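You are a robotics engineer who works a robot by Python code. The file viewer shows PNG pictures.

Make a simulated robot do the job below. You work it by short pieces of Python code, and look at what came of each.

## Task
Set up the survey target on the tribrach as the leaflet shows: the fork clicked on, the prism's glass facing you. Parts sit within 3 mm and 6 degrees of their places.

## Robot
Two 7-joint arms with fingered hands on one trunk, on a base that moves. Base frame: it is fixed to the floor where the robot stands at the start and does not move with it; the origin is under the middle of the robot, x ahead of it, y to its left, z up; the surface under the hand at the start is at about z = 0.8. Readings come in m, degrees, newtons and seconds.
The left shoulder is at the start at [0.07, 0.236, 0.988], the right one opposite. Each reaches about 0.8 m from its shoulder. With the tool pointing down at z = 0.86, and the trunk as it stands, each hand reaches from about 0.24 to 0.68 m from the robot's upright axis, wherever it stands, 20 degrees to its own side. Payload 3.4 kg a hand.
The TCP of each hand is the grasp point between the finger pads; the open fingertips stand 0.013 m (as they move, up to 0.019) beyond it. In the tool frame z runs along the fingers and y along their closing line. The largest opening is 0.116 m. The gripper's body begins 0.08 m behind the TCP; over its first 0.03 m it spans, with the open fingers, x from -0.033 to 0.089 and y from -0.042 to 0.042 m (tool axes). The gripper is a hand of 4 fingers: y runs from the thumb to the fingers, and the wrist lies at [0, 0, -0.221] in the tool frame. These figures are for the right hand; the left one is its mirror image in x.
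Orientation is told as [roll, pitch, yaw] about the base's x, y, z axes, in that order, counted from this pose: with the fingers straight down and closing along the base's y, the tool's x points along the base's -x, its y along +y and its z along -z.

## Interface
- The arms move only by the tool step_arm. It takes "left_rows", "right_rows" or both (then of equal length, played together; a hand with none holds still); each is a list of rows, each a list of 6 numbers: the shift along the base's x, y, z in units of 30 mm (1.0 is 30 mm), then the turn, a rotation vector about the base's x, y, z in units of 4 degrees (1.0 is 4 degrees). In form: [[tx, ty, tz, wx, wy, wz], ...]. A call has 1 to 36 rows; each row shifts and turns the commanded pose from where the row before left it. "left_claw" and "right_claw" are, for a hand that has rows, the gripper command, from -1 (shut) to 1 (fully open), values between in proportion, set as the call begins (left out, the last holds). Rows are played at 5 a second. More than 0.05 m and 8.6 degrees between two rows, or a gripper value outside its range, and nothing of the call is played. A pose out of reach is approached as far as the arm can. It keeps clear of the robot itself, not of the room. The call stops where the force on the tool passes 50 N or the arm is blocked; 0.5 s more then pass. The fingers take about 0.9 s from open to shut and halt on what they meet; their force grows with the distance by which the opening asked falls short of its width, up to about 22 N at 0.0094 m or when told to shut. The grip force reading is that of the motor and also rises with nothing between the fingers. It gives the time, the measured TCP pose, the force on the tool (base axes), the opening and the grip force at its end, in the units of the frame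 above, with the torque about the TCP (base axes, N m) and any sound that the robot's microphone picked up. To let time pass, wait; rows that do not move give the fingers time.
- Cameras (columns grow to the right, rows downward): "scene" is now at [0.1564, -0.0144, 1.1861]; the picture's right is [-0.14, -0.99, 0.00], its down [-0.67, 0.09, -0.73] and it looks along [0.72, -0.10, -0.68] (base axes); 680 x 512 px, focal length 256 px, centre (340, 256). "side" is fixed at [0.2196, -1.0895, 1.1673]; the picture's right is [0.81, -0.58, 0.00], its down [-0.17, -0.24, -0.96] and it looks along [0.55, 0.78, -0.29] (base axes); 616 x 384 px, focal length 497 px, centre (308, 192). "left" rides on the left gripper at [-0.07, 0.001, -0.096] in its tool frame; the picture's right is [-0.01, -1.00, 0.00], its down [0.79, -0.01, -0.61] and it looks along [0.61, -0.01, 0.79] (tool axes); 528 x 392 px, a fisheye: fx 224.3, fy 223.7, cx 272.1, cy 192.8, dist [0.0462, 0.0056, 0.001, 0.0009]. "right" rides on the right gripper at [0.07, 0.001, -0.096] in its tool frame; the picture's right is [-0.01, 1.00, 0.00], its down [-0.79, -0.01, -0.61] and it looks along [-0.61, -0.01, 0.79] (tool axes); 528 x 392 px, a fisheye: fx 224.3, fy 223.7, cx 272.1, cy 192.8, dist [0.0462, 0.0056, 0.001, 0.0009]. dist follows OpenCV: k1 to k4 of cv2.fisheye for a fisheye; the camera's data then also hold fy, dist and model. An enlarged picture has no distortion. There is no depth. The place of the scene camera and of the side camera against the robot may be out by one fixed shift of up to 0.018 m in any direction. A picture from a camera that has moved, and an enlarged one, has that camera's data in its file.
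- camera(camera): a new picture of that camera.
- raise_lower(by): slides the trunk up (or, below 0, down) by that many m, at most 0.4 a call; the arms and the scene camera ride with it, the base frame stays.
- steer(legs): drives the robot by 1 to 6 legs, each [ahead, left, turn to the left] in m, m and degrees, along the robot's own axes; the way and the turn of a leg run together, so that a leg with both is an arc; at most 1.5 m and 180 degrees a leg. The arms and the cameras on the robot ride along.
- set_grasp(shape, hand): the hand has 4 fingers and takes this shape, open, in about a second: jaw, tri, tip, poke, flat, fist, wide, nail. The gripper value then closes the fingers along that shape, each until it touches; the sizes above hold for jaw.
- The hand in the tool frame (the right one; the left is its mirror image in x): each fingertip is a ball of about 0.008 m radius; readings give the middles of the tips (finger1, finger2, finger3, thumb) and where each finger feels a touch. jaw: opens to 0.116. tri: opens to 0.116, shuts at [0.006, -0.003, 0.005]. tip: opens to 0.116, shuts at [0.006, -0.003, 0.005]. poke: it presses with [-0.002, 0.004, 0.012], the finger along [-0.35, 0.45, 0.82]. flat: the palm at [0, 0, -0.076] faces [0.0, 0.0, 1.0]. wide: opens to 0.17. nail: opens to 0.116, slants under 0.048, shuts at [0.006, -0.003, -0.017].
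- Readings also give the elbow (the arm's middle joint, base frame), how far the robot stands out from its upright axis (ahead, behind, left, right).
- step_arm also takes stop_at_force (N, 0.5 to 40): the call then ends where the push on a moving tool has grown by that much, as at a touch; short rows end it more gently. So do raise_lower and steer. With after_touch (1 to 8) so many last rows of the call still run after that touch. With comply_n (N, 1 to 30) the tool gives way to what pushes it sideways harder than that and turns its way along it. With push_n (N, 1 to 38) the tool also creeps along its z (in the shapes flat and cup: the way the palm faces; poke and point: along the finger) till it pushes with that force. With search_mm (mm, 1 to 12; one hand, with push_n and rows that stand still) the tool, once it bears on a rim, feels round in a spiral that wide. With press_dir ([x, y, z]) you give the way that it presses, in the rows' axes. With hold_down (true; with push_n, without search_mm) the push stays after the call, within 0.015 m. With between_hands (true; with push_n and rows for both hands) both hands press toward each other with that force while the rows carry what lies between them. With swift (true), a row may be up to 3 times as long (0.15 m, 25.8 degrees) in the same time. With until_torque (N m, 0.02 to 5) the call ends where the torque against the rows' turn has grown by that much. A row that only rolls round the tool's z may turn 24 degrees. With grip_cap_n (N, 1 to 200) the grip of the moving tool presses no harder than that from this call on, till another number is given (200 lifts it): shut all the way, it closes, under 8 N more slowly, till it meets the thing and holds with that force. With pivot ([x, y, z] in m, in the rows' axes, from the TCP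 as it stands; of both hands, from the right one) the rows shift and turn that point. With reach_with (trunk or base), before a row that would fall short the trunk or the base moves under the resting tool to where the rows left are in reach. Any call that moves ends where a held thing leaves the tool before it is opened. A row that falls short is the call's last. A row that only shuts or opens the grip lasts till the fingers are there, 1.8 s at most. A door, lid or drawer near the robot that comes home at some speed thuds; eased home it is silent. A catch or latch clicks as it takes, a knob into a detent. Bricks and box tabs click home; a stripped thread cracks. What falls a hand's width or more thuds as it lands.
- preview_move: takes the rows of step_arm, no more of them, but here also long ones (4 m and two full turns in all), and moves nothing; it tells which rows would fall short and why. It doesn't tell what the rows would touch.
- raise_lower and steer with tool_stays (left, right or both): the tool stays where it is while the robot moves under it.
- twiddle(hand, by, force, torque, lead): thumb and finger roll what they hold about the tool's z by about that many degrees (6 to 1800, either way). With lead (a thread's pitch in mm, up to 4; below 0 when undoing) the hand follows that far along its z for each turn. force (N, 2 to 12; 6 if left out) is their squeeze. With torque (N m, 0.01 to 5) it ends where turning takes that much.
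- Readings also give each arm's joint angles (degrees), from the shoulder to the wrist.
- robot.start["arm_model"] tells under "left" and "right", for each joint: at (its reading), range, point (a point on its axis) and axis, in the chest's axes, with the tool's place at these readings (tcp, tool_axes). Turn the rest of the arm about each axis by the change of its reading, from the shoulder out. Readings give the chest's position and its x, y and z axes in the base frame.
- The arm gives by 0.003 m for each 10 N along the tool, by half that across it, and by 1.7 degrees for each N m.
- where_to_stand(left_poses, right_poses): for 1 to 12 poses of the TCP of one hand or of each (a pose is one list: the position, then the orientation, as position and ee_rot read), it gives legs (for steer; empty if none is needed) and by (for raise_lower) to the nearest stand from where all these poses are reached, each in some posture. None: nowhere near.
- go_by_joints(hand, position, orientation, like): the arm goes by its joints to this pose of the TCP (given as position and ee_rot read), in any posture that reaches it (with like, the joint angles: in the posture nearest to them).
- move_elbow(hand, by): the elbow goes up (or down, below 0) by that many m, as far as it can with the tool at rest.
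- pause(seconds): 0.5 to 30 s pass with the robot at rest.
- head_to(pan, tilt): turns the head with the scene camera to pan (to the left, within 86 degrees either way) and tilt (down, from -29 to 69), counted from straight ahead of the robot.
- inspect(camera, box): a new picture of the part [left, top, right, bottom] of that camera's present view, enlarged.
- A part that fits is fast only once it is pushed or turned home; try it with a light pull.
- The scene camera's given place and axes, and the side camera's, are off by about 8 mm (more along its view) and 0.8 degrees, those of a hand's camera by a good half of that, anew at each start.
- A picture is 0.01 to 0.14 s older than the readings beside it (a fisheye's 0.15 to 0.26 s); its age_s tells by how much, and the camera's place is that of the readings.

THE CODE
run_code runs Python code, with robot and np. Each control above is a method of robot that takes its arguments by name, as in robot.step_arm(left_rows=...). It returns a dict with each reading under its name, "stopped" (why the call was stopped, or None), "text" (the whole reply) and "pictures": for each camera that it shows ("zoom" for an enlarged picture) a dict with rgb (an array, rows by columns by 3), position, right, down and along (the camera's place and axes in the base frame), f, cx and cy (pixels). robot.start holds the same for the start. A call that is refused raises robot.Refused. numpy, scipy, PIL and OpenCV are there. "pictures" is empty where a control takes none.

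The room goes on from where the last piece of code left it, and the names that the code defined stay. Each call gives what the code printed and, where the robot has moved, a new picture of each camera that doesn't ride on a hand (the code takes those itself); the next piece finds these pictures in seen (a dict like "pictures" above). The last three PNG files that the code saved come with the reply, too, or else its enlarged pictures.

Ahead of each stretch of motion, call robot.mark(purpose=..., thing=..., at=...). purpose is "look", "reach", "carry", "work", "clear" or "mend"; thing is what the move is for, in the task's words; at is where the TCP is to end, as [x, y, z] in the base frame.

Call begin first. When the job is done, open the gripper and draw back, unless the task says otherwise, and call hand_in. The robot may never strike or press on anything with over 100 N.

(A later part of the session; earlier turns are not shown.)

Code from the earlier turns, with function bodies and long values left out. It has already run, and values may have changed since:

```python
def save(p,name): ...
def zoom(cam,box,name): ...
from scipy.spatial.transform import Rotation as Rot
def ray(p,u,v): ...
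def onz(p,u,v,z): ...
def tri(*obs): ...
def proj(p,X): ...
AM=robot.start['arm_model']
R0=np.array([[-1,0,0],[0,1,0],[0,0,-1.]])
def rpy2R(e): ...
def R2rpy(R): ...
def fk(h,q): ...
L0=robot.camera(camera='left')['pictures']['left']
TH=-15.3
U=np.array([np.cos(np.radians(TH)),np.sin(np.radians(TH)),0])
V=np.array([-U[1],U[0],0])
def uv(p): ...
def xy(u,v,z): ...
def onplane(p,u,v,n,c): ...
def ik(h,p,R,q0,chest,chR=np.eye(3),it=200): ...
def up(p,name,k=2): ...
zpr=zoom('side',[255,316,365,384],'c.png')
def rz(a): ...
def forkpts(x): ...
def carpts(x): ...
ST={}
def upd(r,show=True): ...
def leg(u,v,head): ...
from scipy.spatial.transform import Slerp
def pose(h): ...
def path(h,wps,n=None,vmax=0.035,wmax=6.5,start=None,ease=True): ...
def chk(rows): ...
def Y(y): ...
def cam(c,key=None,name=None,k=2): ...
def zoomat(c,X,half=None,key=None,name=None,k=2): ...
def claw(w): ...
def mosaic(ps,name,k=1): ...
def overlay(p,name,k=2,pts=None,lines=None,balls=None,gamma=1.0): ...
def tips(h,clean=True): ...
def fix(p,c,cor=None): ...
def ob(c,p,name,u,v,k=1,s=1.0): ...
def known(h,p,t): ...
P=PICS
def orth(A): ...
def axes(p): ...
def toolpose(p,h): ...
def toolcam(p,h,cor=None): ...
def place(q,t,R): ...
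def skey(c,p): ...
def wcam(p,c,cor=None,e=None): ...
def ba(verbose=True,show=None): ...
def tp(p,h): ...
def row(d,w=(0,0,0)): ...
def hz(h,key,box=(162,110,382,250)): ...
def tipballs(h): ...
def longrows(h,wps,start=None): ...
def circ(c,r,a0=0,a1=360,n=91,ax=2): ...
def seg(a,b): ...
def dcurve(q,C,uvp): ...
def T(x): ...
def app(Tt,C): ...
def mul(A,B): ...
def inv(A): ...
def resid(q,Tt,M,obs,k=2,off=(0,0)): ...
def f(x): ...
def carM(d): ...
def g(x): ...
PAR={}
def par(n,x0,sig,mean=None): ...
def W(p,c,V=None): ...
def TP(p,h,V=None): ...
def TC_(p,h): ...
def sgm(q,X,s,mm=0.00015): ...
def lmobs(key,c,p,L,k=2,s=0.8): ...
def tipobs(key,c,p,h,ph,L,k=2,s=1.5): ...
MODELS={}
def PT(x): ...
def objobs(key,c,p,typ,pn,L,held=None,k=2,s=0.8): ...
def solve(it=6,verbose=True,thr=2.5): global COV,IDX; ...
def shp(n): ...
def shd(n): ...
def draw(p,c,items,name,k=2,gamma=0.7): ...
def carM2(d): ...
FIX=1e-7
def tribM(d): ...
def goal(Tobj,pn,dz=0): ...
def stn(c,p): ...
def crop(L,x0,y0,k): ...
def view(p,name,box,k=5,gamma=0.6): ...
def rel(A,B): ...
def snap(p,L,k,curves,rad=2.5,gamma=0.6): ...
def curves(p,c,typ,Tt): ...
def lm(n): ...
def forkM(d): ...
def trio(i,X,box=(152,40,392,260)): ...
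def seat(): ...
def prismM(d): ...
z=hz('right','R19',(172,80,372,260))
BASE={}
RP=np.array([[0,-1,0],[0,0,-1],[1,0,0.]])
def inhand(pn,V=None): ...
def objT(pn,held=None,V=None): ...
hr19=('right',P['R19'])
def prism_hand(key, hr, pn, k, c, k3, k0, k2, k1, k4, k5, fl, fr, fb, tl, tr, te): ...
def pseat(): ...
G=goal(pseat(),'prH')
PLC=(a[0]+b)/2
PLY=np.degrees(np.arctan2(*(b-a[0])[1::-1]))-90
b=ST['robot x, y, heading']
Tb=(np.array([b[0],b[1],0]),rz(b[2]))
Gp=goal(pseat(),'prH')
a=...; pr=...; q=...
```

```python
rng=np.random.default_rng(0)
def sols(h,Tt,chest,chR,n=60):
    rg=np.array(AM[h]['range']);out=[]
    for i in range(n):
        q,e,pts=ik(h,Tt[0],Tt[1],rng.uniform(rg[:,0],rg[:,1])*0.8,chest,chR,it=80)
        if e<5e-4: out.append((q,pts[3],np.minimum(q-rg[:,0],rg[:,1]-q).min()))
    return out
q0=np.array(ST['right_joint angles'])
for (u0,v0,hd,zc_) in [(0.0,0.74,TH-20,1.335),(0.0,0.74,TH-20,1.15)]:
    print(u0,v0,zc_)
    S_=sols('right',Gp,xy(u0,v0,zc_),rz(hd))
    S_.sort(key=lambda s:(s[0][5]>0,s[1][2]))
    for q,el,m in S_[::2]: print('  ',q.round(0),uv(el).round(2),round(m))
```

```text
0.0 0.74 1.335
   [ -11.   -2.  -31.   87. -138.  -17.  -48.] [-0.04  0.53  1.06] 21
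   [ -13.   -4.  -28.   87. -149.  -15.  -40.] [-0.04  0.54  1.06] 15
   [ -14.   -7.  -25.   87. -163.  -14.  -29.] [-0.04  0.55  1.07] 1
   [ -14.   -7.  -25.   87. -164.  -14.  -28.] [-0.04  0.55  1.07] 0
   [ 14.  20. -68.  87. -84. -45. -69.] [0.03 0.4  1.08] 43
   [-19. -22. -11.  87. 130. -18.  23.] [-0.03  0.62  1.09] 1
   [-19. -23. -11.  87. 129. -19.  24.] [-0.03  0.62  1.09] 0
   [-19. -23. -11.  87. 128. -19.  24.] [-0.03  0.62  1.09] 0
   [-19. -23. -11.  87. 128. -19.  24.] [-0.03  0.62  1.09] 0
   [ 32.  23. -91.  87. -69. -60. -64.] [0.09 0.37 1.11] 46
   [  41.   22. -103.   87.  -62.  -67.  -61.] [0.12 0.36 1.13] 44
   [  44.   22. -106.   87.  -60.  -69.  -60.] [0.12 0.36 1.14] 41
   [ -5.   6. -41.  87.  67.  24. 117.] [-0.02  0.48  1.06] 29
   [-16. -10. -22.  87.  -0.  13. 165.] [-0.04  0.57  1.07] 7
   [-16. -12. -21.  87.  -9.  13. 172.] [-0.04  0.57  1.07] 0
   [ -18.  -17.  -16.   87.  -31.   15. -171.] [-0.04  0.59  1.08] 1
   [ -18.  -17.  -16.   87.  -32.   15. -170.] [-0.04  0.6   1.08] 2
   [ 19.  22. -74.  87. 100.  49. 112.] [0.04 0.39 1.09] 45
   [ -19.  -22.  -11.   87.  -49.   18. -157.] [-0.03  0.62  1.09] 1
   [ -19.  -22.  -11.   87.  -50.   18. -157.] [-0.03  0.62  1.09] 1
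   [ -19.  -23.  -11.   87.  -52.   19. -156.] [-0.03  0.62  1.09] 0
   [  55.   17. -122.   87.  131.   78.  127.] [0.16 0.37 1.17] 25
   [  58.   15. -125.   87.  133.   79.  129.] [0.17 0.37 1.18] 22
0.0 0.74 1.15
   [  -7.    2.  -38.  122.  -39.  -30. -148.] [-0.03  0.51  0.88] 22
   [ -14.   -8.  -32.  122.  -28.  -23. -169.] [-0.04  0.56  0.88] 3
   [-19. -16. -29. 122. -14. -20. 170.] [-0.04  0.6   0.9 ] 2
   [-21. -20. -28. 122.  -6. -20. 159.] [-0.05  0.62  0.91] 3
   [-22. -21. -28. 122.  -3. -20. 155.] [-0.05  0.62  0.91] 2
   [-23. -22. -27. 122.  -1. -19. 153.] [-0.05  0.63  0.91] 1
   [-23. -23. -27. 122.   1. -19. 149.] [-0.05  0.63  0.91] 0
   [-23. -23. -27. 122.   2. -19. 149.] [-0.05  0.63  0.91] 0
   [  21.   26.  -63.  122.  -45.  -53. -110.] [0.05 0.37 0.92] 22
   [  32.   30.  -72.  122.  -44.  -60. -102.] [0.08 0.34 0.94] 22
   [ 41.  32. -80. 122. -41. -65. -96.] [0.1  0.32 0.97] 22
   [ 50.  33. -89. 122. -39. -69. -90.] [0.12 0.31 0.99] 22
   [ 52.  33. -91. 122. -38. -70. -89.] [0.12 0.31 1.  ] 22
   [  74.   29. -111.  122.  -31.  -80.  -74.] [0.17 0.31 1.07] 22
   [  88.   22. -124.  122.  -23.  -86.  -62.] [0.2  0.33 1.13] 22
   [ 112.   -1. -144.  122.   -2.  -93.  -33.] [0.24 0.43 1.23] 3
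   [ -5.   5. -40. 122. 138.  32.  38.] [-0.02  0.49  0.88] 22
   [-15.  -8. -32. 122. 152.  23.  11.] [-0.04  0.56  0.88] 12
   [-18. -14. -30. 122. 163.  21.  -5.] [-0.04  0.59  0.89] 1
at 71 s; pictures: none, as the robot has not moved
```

```python
robot.mark(purpose='carry',thing='prism',at=Gp[0].tolist())
l=leg(0.0,0.74,TH-20);print(l)
r=upd(robot.steer(legs=[l]))
r=upd(robot.head_to(pan=8,tilt=50),False)
P['S20']=zoomat('scene',objT('fork1')[0]+[0,0,0.03],name='a.png');P['S20p']=zoomat('scene',PLC+[0,0,-0.05],name='b.png')
chest=np.array(ST['chest position']);chA=np.array(ST['chest axes']).T
Gpre=(Gp[0]+[0,0,0.075]-0.02*U,Gp[1])
q0=np.array(ST['right_joint angles'])
for guess in ([14,20,-68,87,-84,-45,-69],[32,23,-91,87,-69,-60,-64]):
    qg,e,pts=ik('right',*Gpre,guess,chest,chA);print(qg.round(0),e)
    prev=None;WW=[]
    for a in np.linspace(0,1,25):
        t,R,pts,_=fk('right',q0*(1-a)+qg*a);WW.append((chA@t+chest,chA@R))
    for w in WW[::3]: print('  ',uv(w[0]).round(3),uv(w[1][:,2]).round(2))
    WW[-1]=Gpre
    rows=longrows('right',WW[1:]);chk(rows);print(robot.preview_move(right_rows=rows)['text'])
```

```text
[-0.3575634001799313, 0.5538271484432036, -20.299999999999997]
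stopped: None t 75.1
left [0.6463, 0.9576, 1.0629] uv [0.3707 1.0942 1.0629] [0.5, 0.3, 52.4] F [-0.7, 0.3, -0.2] T [0.01, 0.02, -0.02] open 0.0464 0.0 q [81.7, 124.5, -95.4, 135.1, -95.1, 78.3, 7.7] elb [0.0996 1.2208 1.3497]
right [0.293, 0.2534, 1.1392] uv [0.2157 0.3217 1.1392] [0.0, 0.1, 55.0] F [-0.1, 0.0, -1.8] T [-0.01, 0.0, 0.03] open 0.0391 22.3 q [109.4, 91.0, -103.5, 131.8, -86.5, 94.5, 41.5] elb [-0.0747  0.2336  1.335 ]
base [0.2002, 0.7227, -34.2] [0.0024 0.7499] chest [0.1995, 0.721, 1.3347]
  > right_touch: [[0.0154, 0.0231, 0.0039], [-0.0163, 0.0226, 0.0039], [-0.0161, -0.0246, 0.0043], [0.0155, -0.0223, 0.0042]]
[ 10.  28. -63. 109. -70. -45. -87.] 3.815951456047964e-06
   [0.214 0.322 1.142] [ 0. -0. -1.]
   [0.271 0.379 1.113] [ 0.13  0.18 -0.98]
   [0.32  0.452 1.092] [ 0.24  0.39 -0.89]
   [0.358 0.528 1.085] [ 0.35  0.6  -0.72]
   [0.39  0.595 1.091] [ 0.46  0.75 -0.48]
   [0.418 0.638 1.105] [ 0.61  0.76 -0.22]
   [0.444 0.649 1.112] [ 0.78  0.63 -0.  ]
   [0.46  0.628 1.097] [0.93 0.35 0.08]
   [0.451 0.587 1.051] [ 1.   -0.01  0.  ]
24 rows; max step 0.02996919802150571 8.079207365340647
every row is in reach
right fingertips at the last pose, as now bent (base frame): [[0.588, 0.426, 1.027], [0.599, 0.463, 1.025], [0.599, 0.463, 1.08], [0.588, 0.427, 1.078]]
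[ 33.  33. -88. 109. -61. -63. -78.] 2.7292099475140764e-06
   [0.214 0.322 1.142] [ 0. -0. -1.]
   [0.274 0.383 1.115] [ 0.15  0.2  -0.97]
   [0.325 0.451 1.098] [ 0.29  0.42 -0.86]
   [0.368 0.518 1.094] [ 0.41  0.61 -0.68]
   [0.404 0.571 1.098] [ 0.54  0.71 -0.46]
   [0.434 0.605 1.104] [ 0.69  0.69 -0.23]
   [0.456 0.617 1.103] [ 0.83  0.55 -0.05]
   [0.464 0.608 1.086] [0.95 0.3  0.04]
   [0.451 0.587 1.051] [ 1.   -0.01  0.  ]
24 rows; max step 0.03000655726739745 8.021385523003952
every row is in reach
right fingertips at the last pose, as now bent (base frame): [[0.589, 0.427, 1.026], [0.599, 0.463, 1.024], [0.599, 0.464, 1.079], [0.589, 0.427, 1.077]]
at 77 s; pictures: scene, side, a.png, b.png
```

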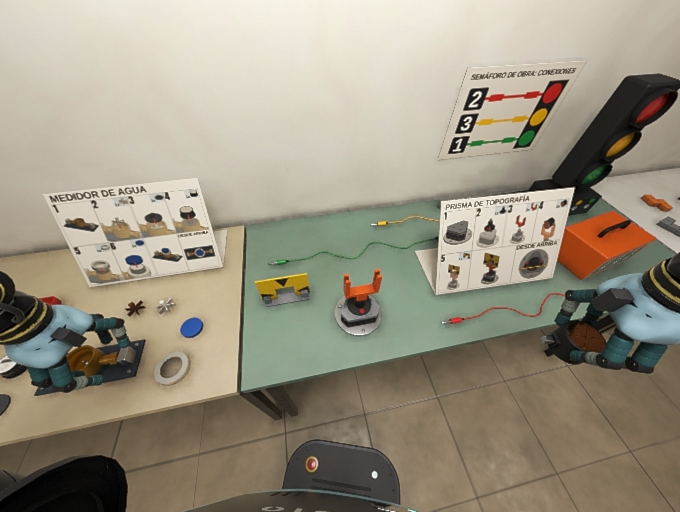

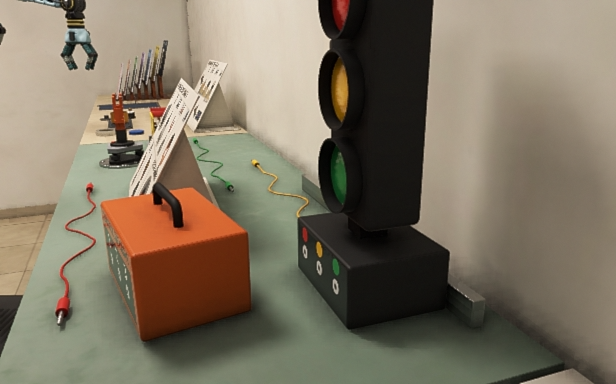

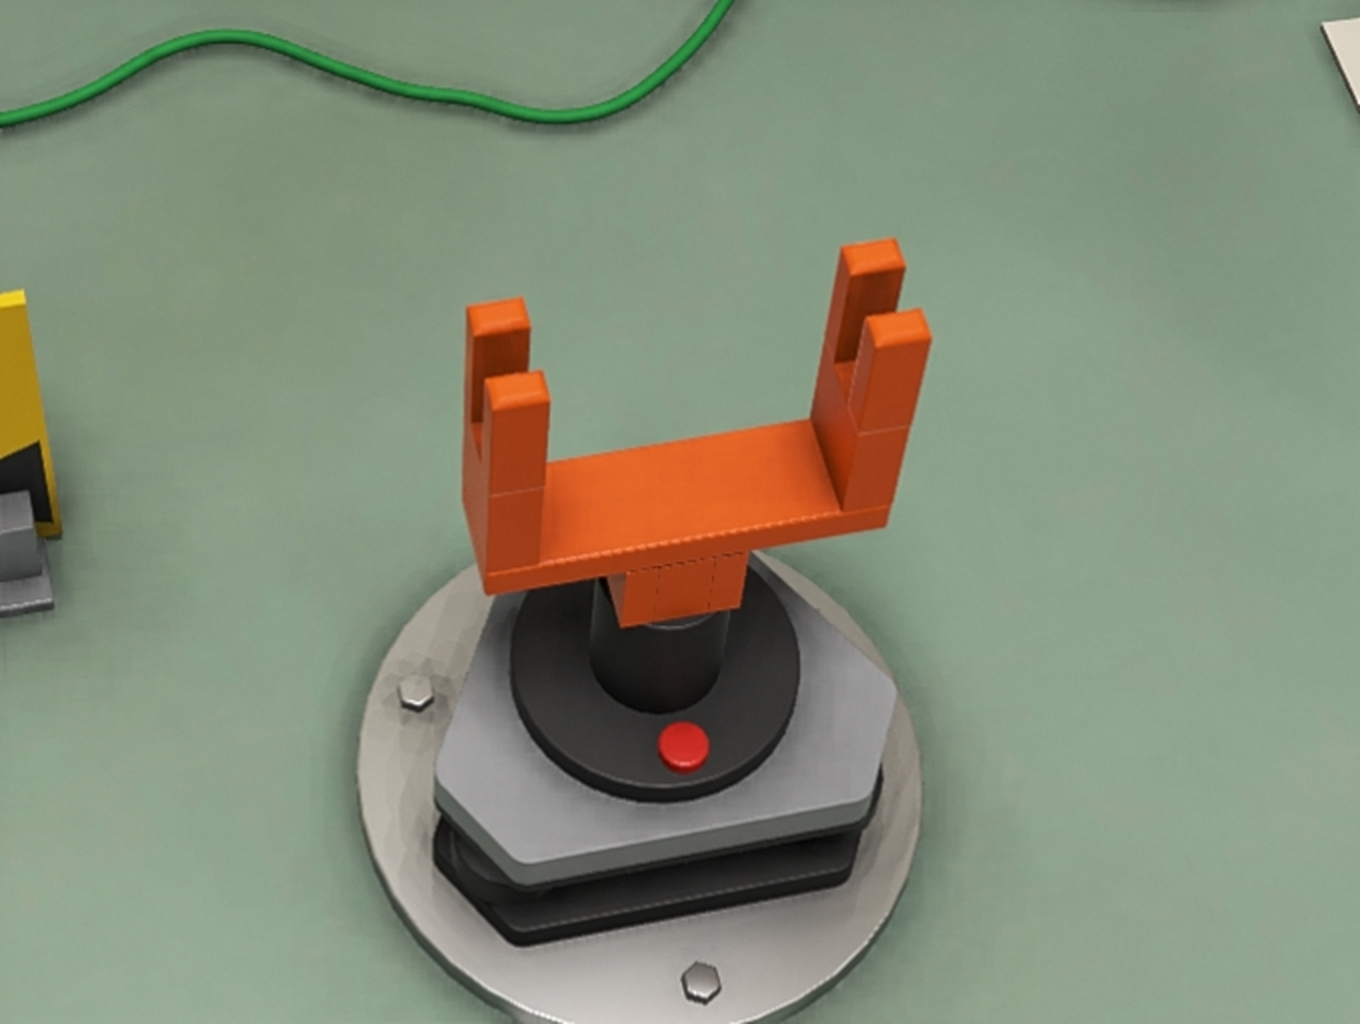

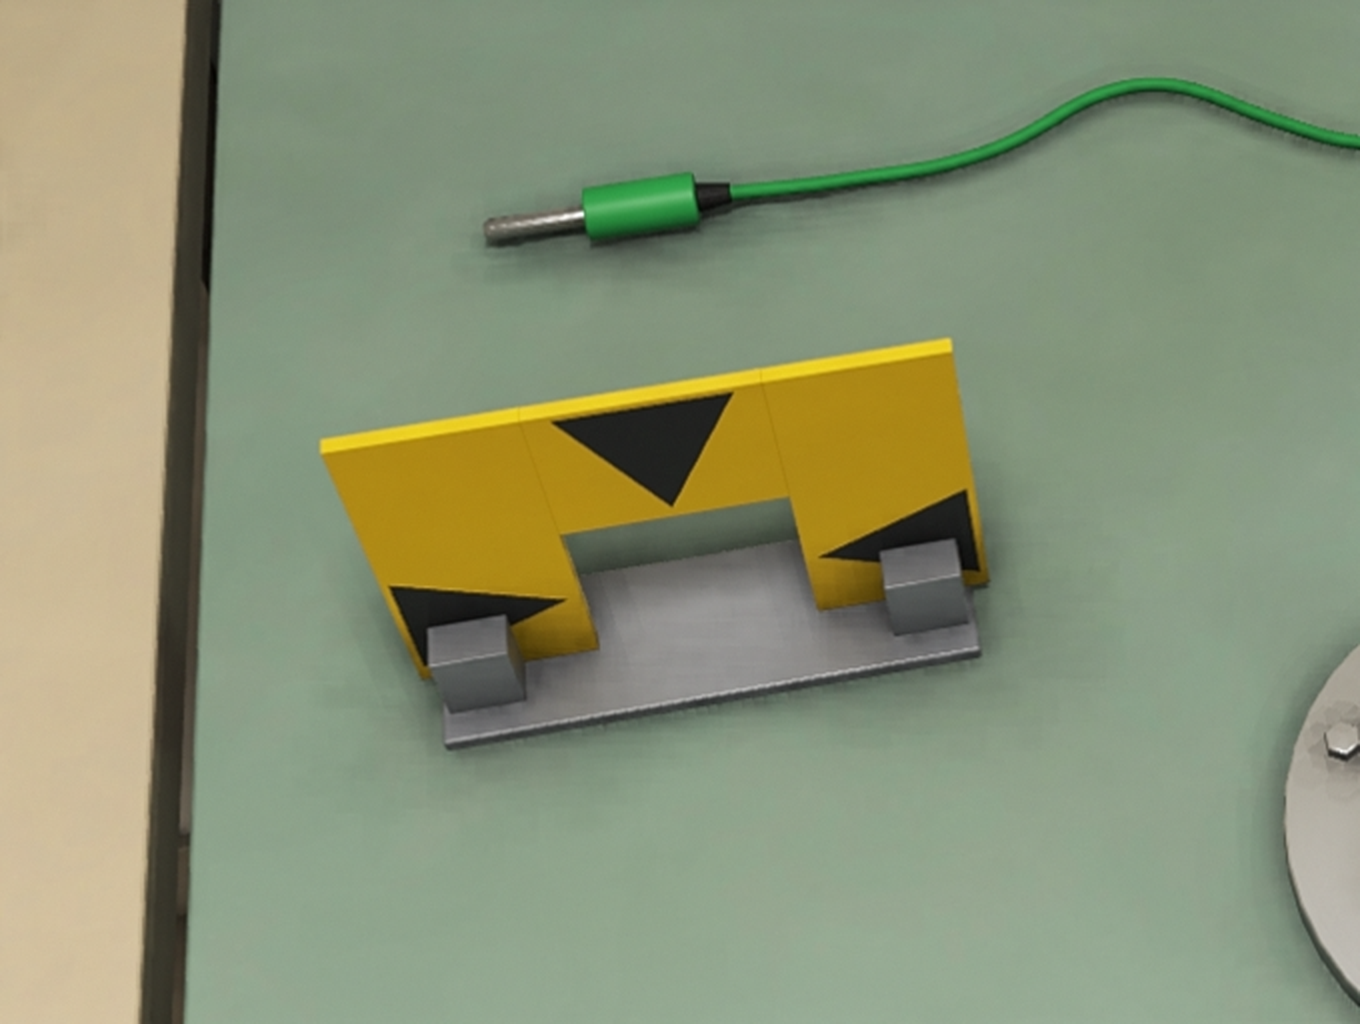

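```python
Gpre=(Gp[0]+[0,0,0.066],Gp[1])
qg,e,pts=ik('right',*Gpre,[30,32,-85,105,-62,-60,-78],chest,chA);print(qg.round(0),e)
n=30;w=np.minimum(1,np.minimum(np.arange(n)+1,n-np.arange(n))/3.0);A_=np.cumsum(w)/w.sum()
t0_,R0_,_,_=fk('right',q0);p0_,Rr0=pose('right');dp=p0_-(chA@t0_+chest)
WW=[]
for a in A_:
    t,R,pts,_=fk('right',q0*(1-a)+qg*a);WW.append((chA@t+chest+dp*(1-a),chA@R))
WW[-1]=Gpre
print([uv(w[0]).round(3).tolist() for w in WW[3::4]])
rr=longrows('right',WW);chk(rr)
lr=path('left',[(xy(0.52,0.90,1.03),Y(66)),(PLC+[0,0,0.06],Y(PLY+90))],n=n);chk(lr)
pv=robot.preview_move(left_rows=lr,right_rows=rr);print(pv['text'])
if 'every row is in reach' in pv['text']:
    r=upd(robot.step_arm(left_rows=lr+[[0]*6]*2,right_rows=rr+[[0]*6]*2,left_claw=claw(0.034)))
    z=hz('right','R21',(112,60,392,280));overlay(z,'a.png',3,gamma=0.6);hr21=('right',z)
    X=pseat()[0]+[0,0,0.035];P['D21']=zoomat('side',X);P['S21']=zoomat('scene',X);overlay(P['D21'],'b.png',2,gamma=0.6);overlay(P['S21'],'c.png',2,gamma=0.6)
    print('prism in fork',rel(pseat(),objT('prH',hr21)))
```

```text
[ 31.  31. -84. 104. -62. -59. -77.] 2.3886895474048377e-06
[[0.269, 0.37, 1.117], [0.332, 0.445, 1.097], [0.384, 0.519, 1.091], [0.426, 0.578, 1.095], [0.461, 0.61, 1.099], [0.481, 0.612, 1.088], [0.477, 0.593, 1.054]]
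30 rows; max step 0.025324486937922486 6.519996491915739
30 rows; max step 0.014031801781389224 0.8274779417736348
every row is in reach
left fingertips at the last pose, as now bent (base frame): [[0.754, 0.64, 0.969], [0.745, 0.603, 0.968], [0.805, 0.586, 0.968], [0.815, 0.623, 0.969]]
right fingertips at the last pose, as now bent (base frame): [[0.608, 0.421, 1.018], [0.618, 0.458, 1.016], [0.618, 0.458, 1.071], [0.608, 0.422, 1.069]]
stopped: None t 84.5
left [0.7816, 0.6141, 0.9724] uv [0.5919 0.7986 0.9724] [-0.1, 0.0, 74.3] F [0.0, 0.7, -0.1] T [-0.01, 0.02, -0.03] open 0.0338 0.0 q [77.1, 41.1, -95.1, 77.4, -96.9, 74.5, 56.4] elb [0.4065 1.0284 1.2794]
right [0.6092, 0.4411, 1.0418] uv [0.4712 0.5862 1.0418] [-90.1, 0.4, 74.2] F [0.4, -0.4, -2.4] T [-0.01, 0.03, 0.01] open 0.038 22.2 q [41.0, 31.3, -95.1, 105.3, -57.6, -65.6, -73.3] elb [0.1051 0.336  1.1439]
base [0.2002, 0.7227, -34.2] [0.0024 0.7499] chest [0.2023, 0.7198, 1.3335]
  > right_touch: [[0.0148, 0.0212, 0.004], [-0.0175, 0.0241, 0.0041], [-0.0174, -0.0238, 0.004], [0.0154, -0.0214, 0.0041]]
  > left joints allow a turn about the tool's z of: [220.0, -110.0]
  > right joints allow a turn about the tool's z of: [260.0, -130.0]
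prism in fork (array([ 0.82, -1.31, 65.72]), array([-0.24, -0.08,  0.05]))
at 85 s; pictures: scene, side, a.png, b.png, c.png
```

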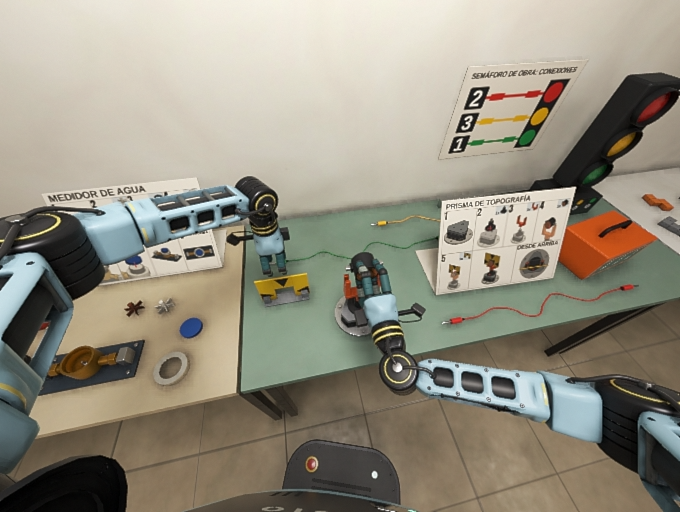

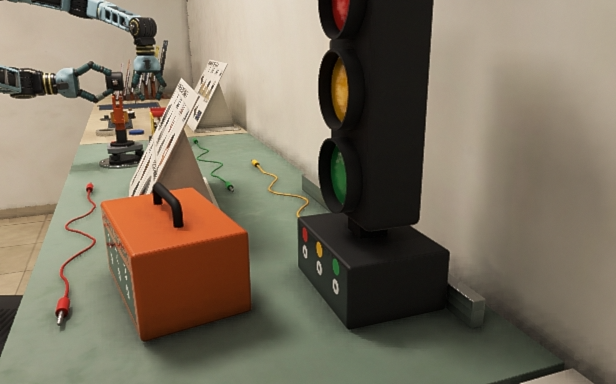

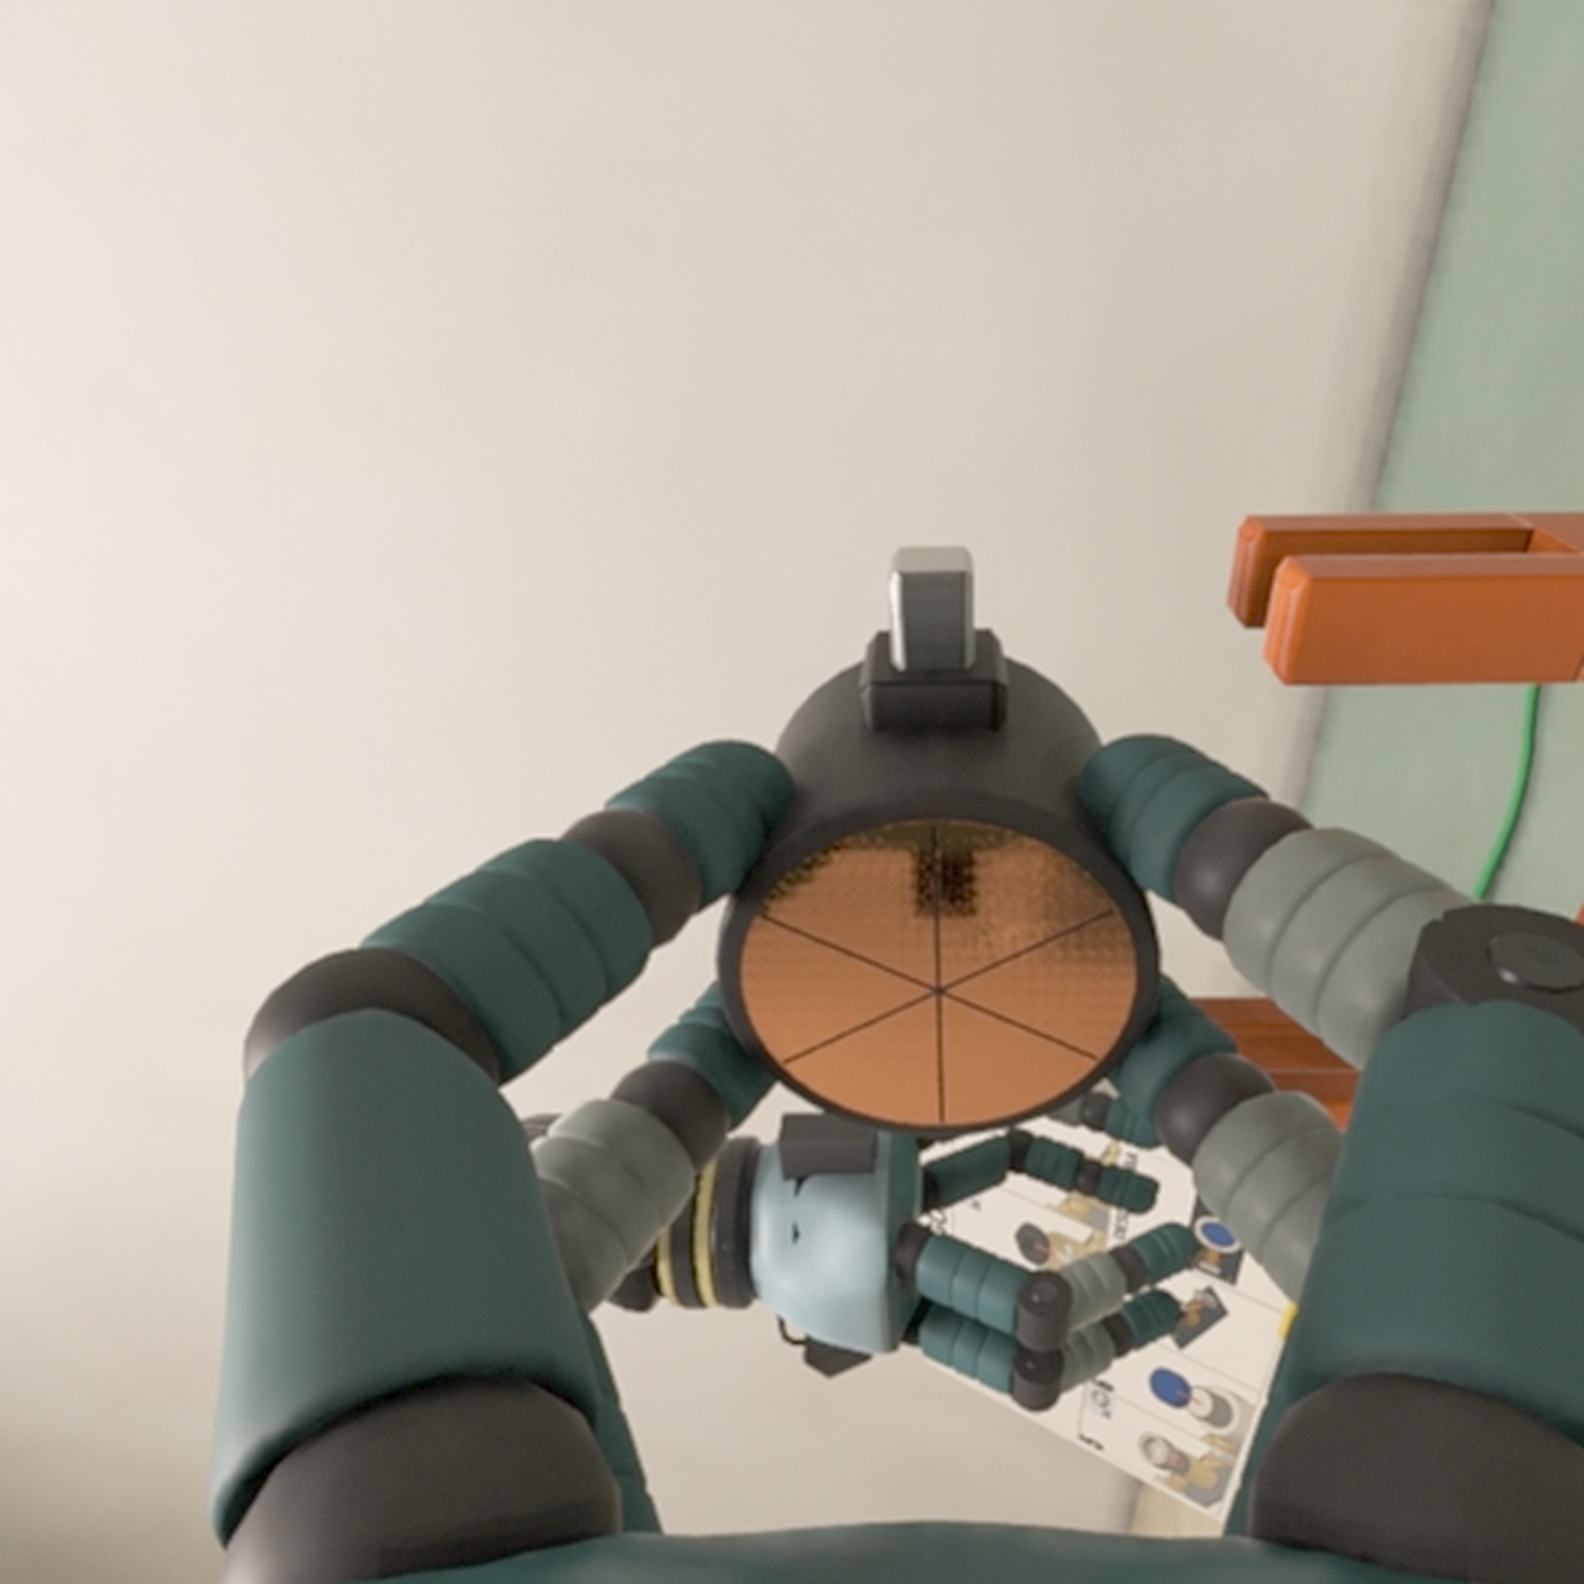

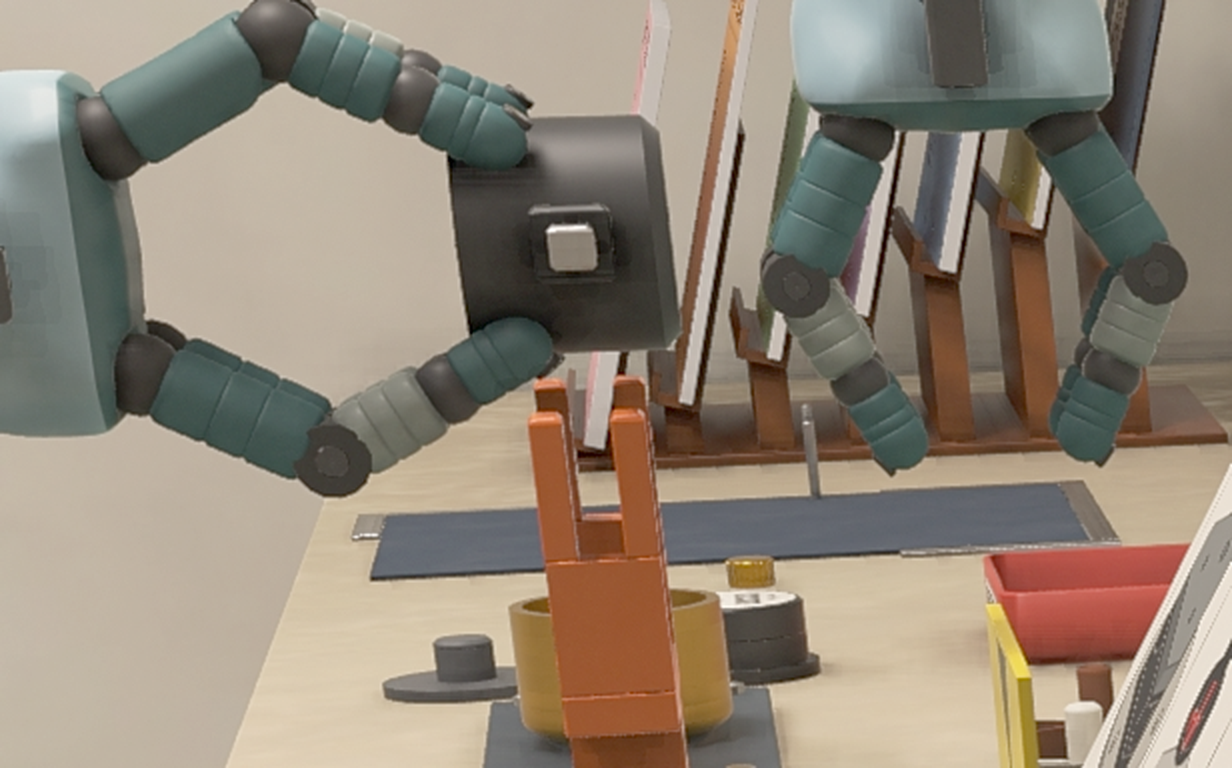

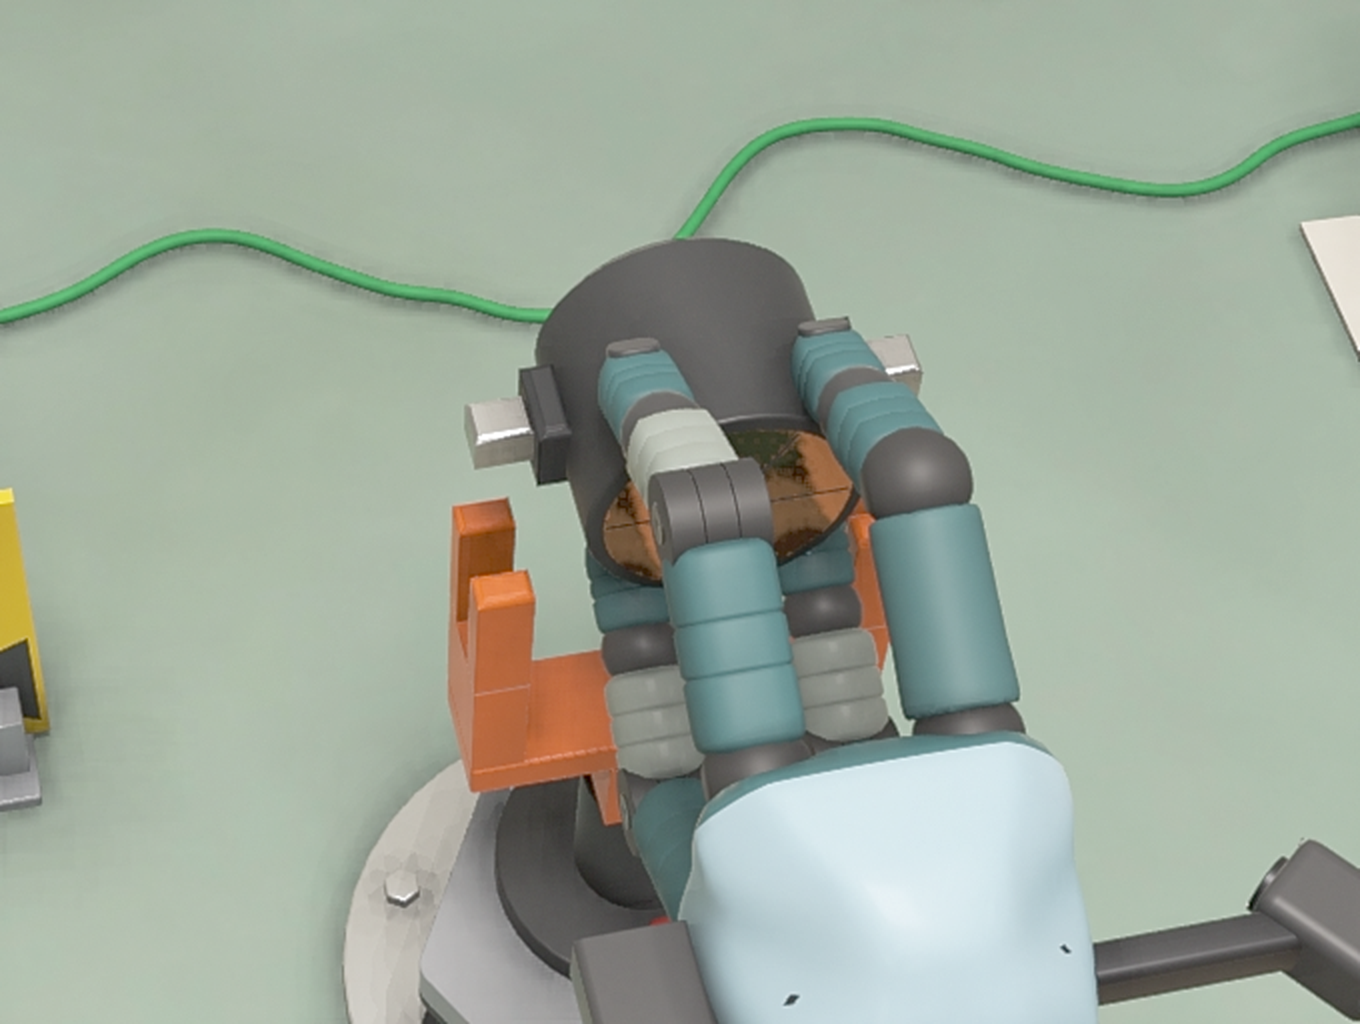

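```python
BASE['prH2']=RP;par('prH2',PAR['prH'],1)
prism_hand('p_R21',hr21,'prH2',3,(939,991),(936,822),(942,1124),(763,913),(785,1063),(1113,911),(1097,1058),(717,960),(1161,960),(940,1137),(889,620),(975,620),(932,570))
objobs('f_R21','right',P['R21'],'fork','fork1',[('NRo4',1300,576),('NRi4',1288,685),('nRo4',1288,556),('FRo4',1248,516),('fRi4',1247,627),('FRo3',1512,514),('fRo3',1533,529),('NRi3',1579,680),('eFR',1400,515)],k=3,s=1.0)
objobs('p_D21','side',P['D21'],'prism','prH2',[('eR',573,248),('teRN',549,249),('teRF',597,247),('teRu',571,226),('teRd',575,271),('front',459,245)],hr21,s=0.6)
objobs('f_D21','side',P['D21'],'fork','fork1',[('NRo3',547,563),('FRo3',659,558),('NRo1',567,737),('FRo1',679,731),('NRo4',528,421),('FRo4',644,417)],s=0.6)
objobs('p_S21','scene',P['S21'],'prism','prH2',[('teLu',470,423),('tLNd',505,464),('tLFu',495,402),('tLNu',505,436),('teRu',914,350),('k0',607,529),('k3',847,489),('tRFu',890,337)],hr21)
objobs('f_S21','scene',P['S21'],'fork','fork1',[('NLo1',472,792),('NLo3',474,694),('NLi3',529,686),('NLo4',477,607),('NLi4',535,600),('FLo4',453,507),('FLi4',509,499)])
objobs('f_S20','scene',P['S20'],'fork','fork1',[('NLo1',486,595),('NRo1',886,526),('NLo3',491,497),('NLi3',545,488),('NRi3',858,433),('NRo3',910,426),('NLi2',539,566),('NRi2',841,511),('FRi2',811,420),('NLo4',492,409),('NRo4',931,338),('NRi4',873,348),('FLo4',467,308),('FRo4',896,239),('sNL',620,628),('sNR',740,607)])
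objobs('t_S20','scene',P['S20'],'trib','trib',[('eN',600,851),('eN',800,810),('eL',478,822),('eR',883,745),('eFL',460,700),('eFR',845,637)])
solve(4);shp('prH2');shp('fork1');shd('dim_prism')
print('prism in fork',rel(pseat(),objT('prH2',hr21)))
it=[('fork',objT('fork1')),('prism',objT('prH2',hr21))]
draw(P['R21'],'right',it,'a.png');draw(P['S21'],'scene',it,'b.png')
z=hz('left','L21',(162,20,382,260));overlay(z,'c.png',3,gamma=0.6)
```

```text
res lm_140022721792640 [0.1 2.8]
  res car_L2 [ 0.6 -0.1 -0.1  0.6  0.6 -0.8  0.1 -0.3 -0.  -0.8 -1.4 -1.1  0.  -1.3
  0.1 -0.4  1.9  3.3 -1.1  0.2 -0.1  0.2]
  res f_S1 [ 0.7 -0.7  1.1 -0.  -0.1 -0.7 -1.1 -0.3 -2.5  0.5  1.1  2.   1.7 -0.6
  2.  -0.5  0.4  0.4 -0.6  0.6]
  res t_L13 [-0.9  0.5 -0.2  0.  -0.3 -3.3  0.9  0.5]
  res p_S21 [ 0.  -2.   3.1 -0.8  0.3 -0.8  0.4  0.1  0.7 -1.6]
scene [-2.2 -1.8 -0.2] [-0.42  0.69  0.32]
side [ 7.1  6.1 12.4] [-0.06 -0.17  0.35]
left [ 0.6 -0.5  5.9] [-0.12 -0.17  0.15]
right [ 0.3 -3.  -9.3] [-0.01 -0.22  0.25]
prH2 [-0.0015 -0.0002  0.0186] [ 0.08 -0.23  0.07] +- [0.43 0.37 0.54] [0.41 0.75 0.33]
fork1 [0.6261 0.4371 0.9046] [ -0.16   0.04 -15.92] +- [0.31 0.35 0.54] [0.12 0.1  0.12]
dim_prism [27.7 25.3 21.5  5.  44.8 23.8  8.9 32.1]
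prism in fork (array([ 1.37,  0.4 , 67.42]), array([-0.1 , -0.34,  0.14]))
at 85 s; pictures: a.png, b.png, c.png
```

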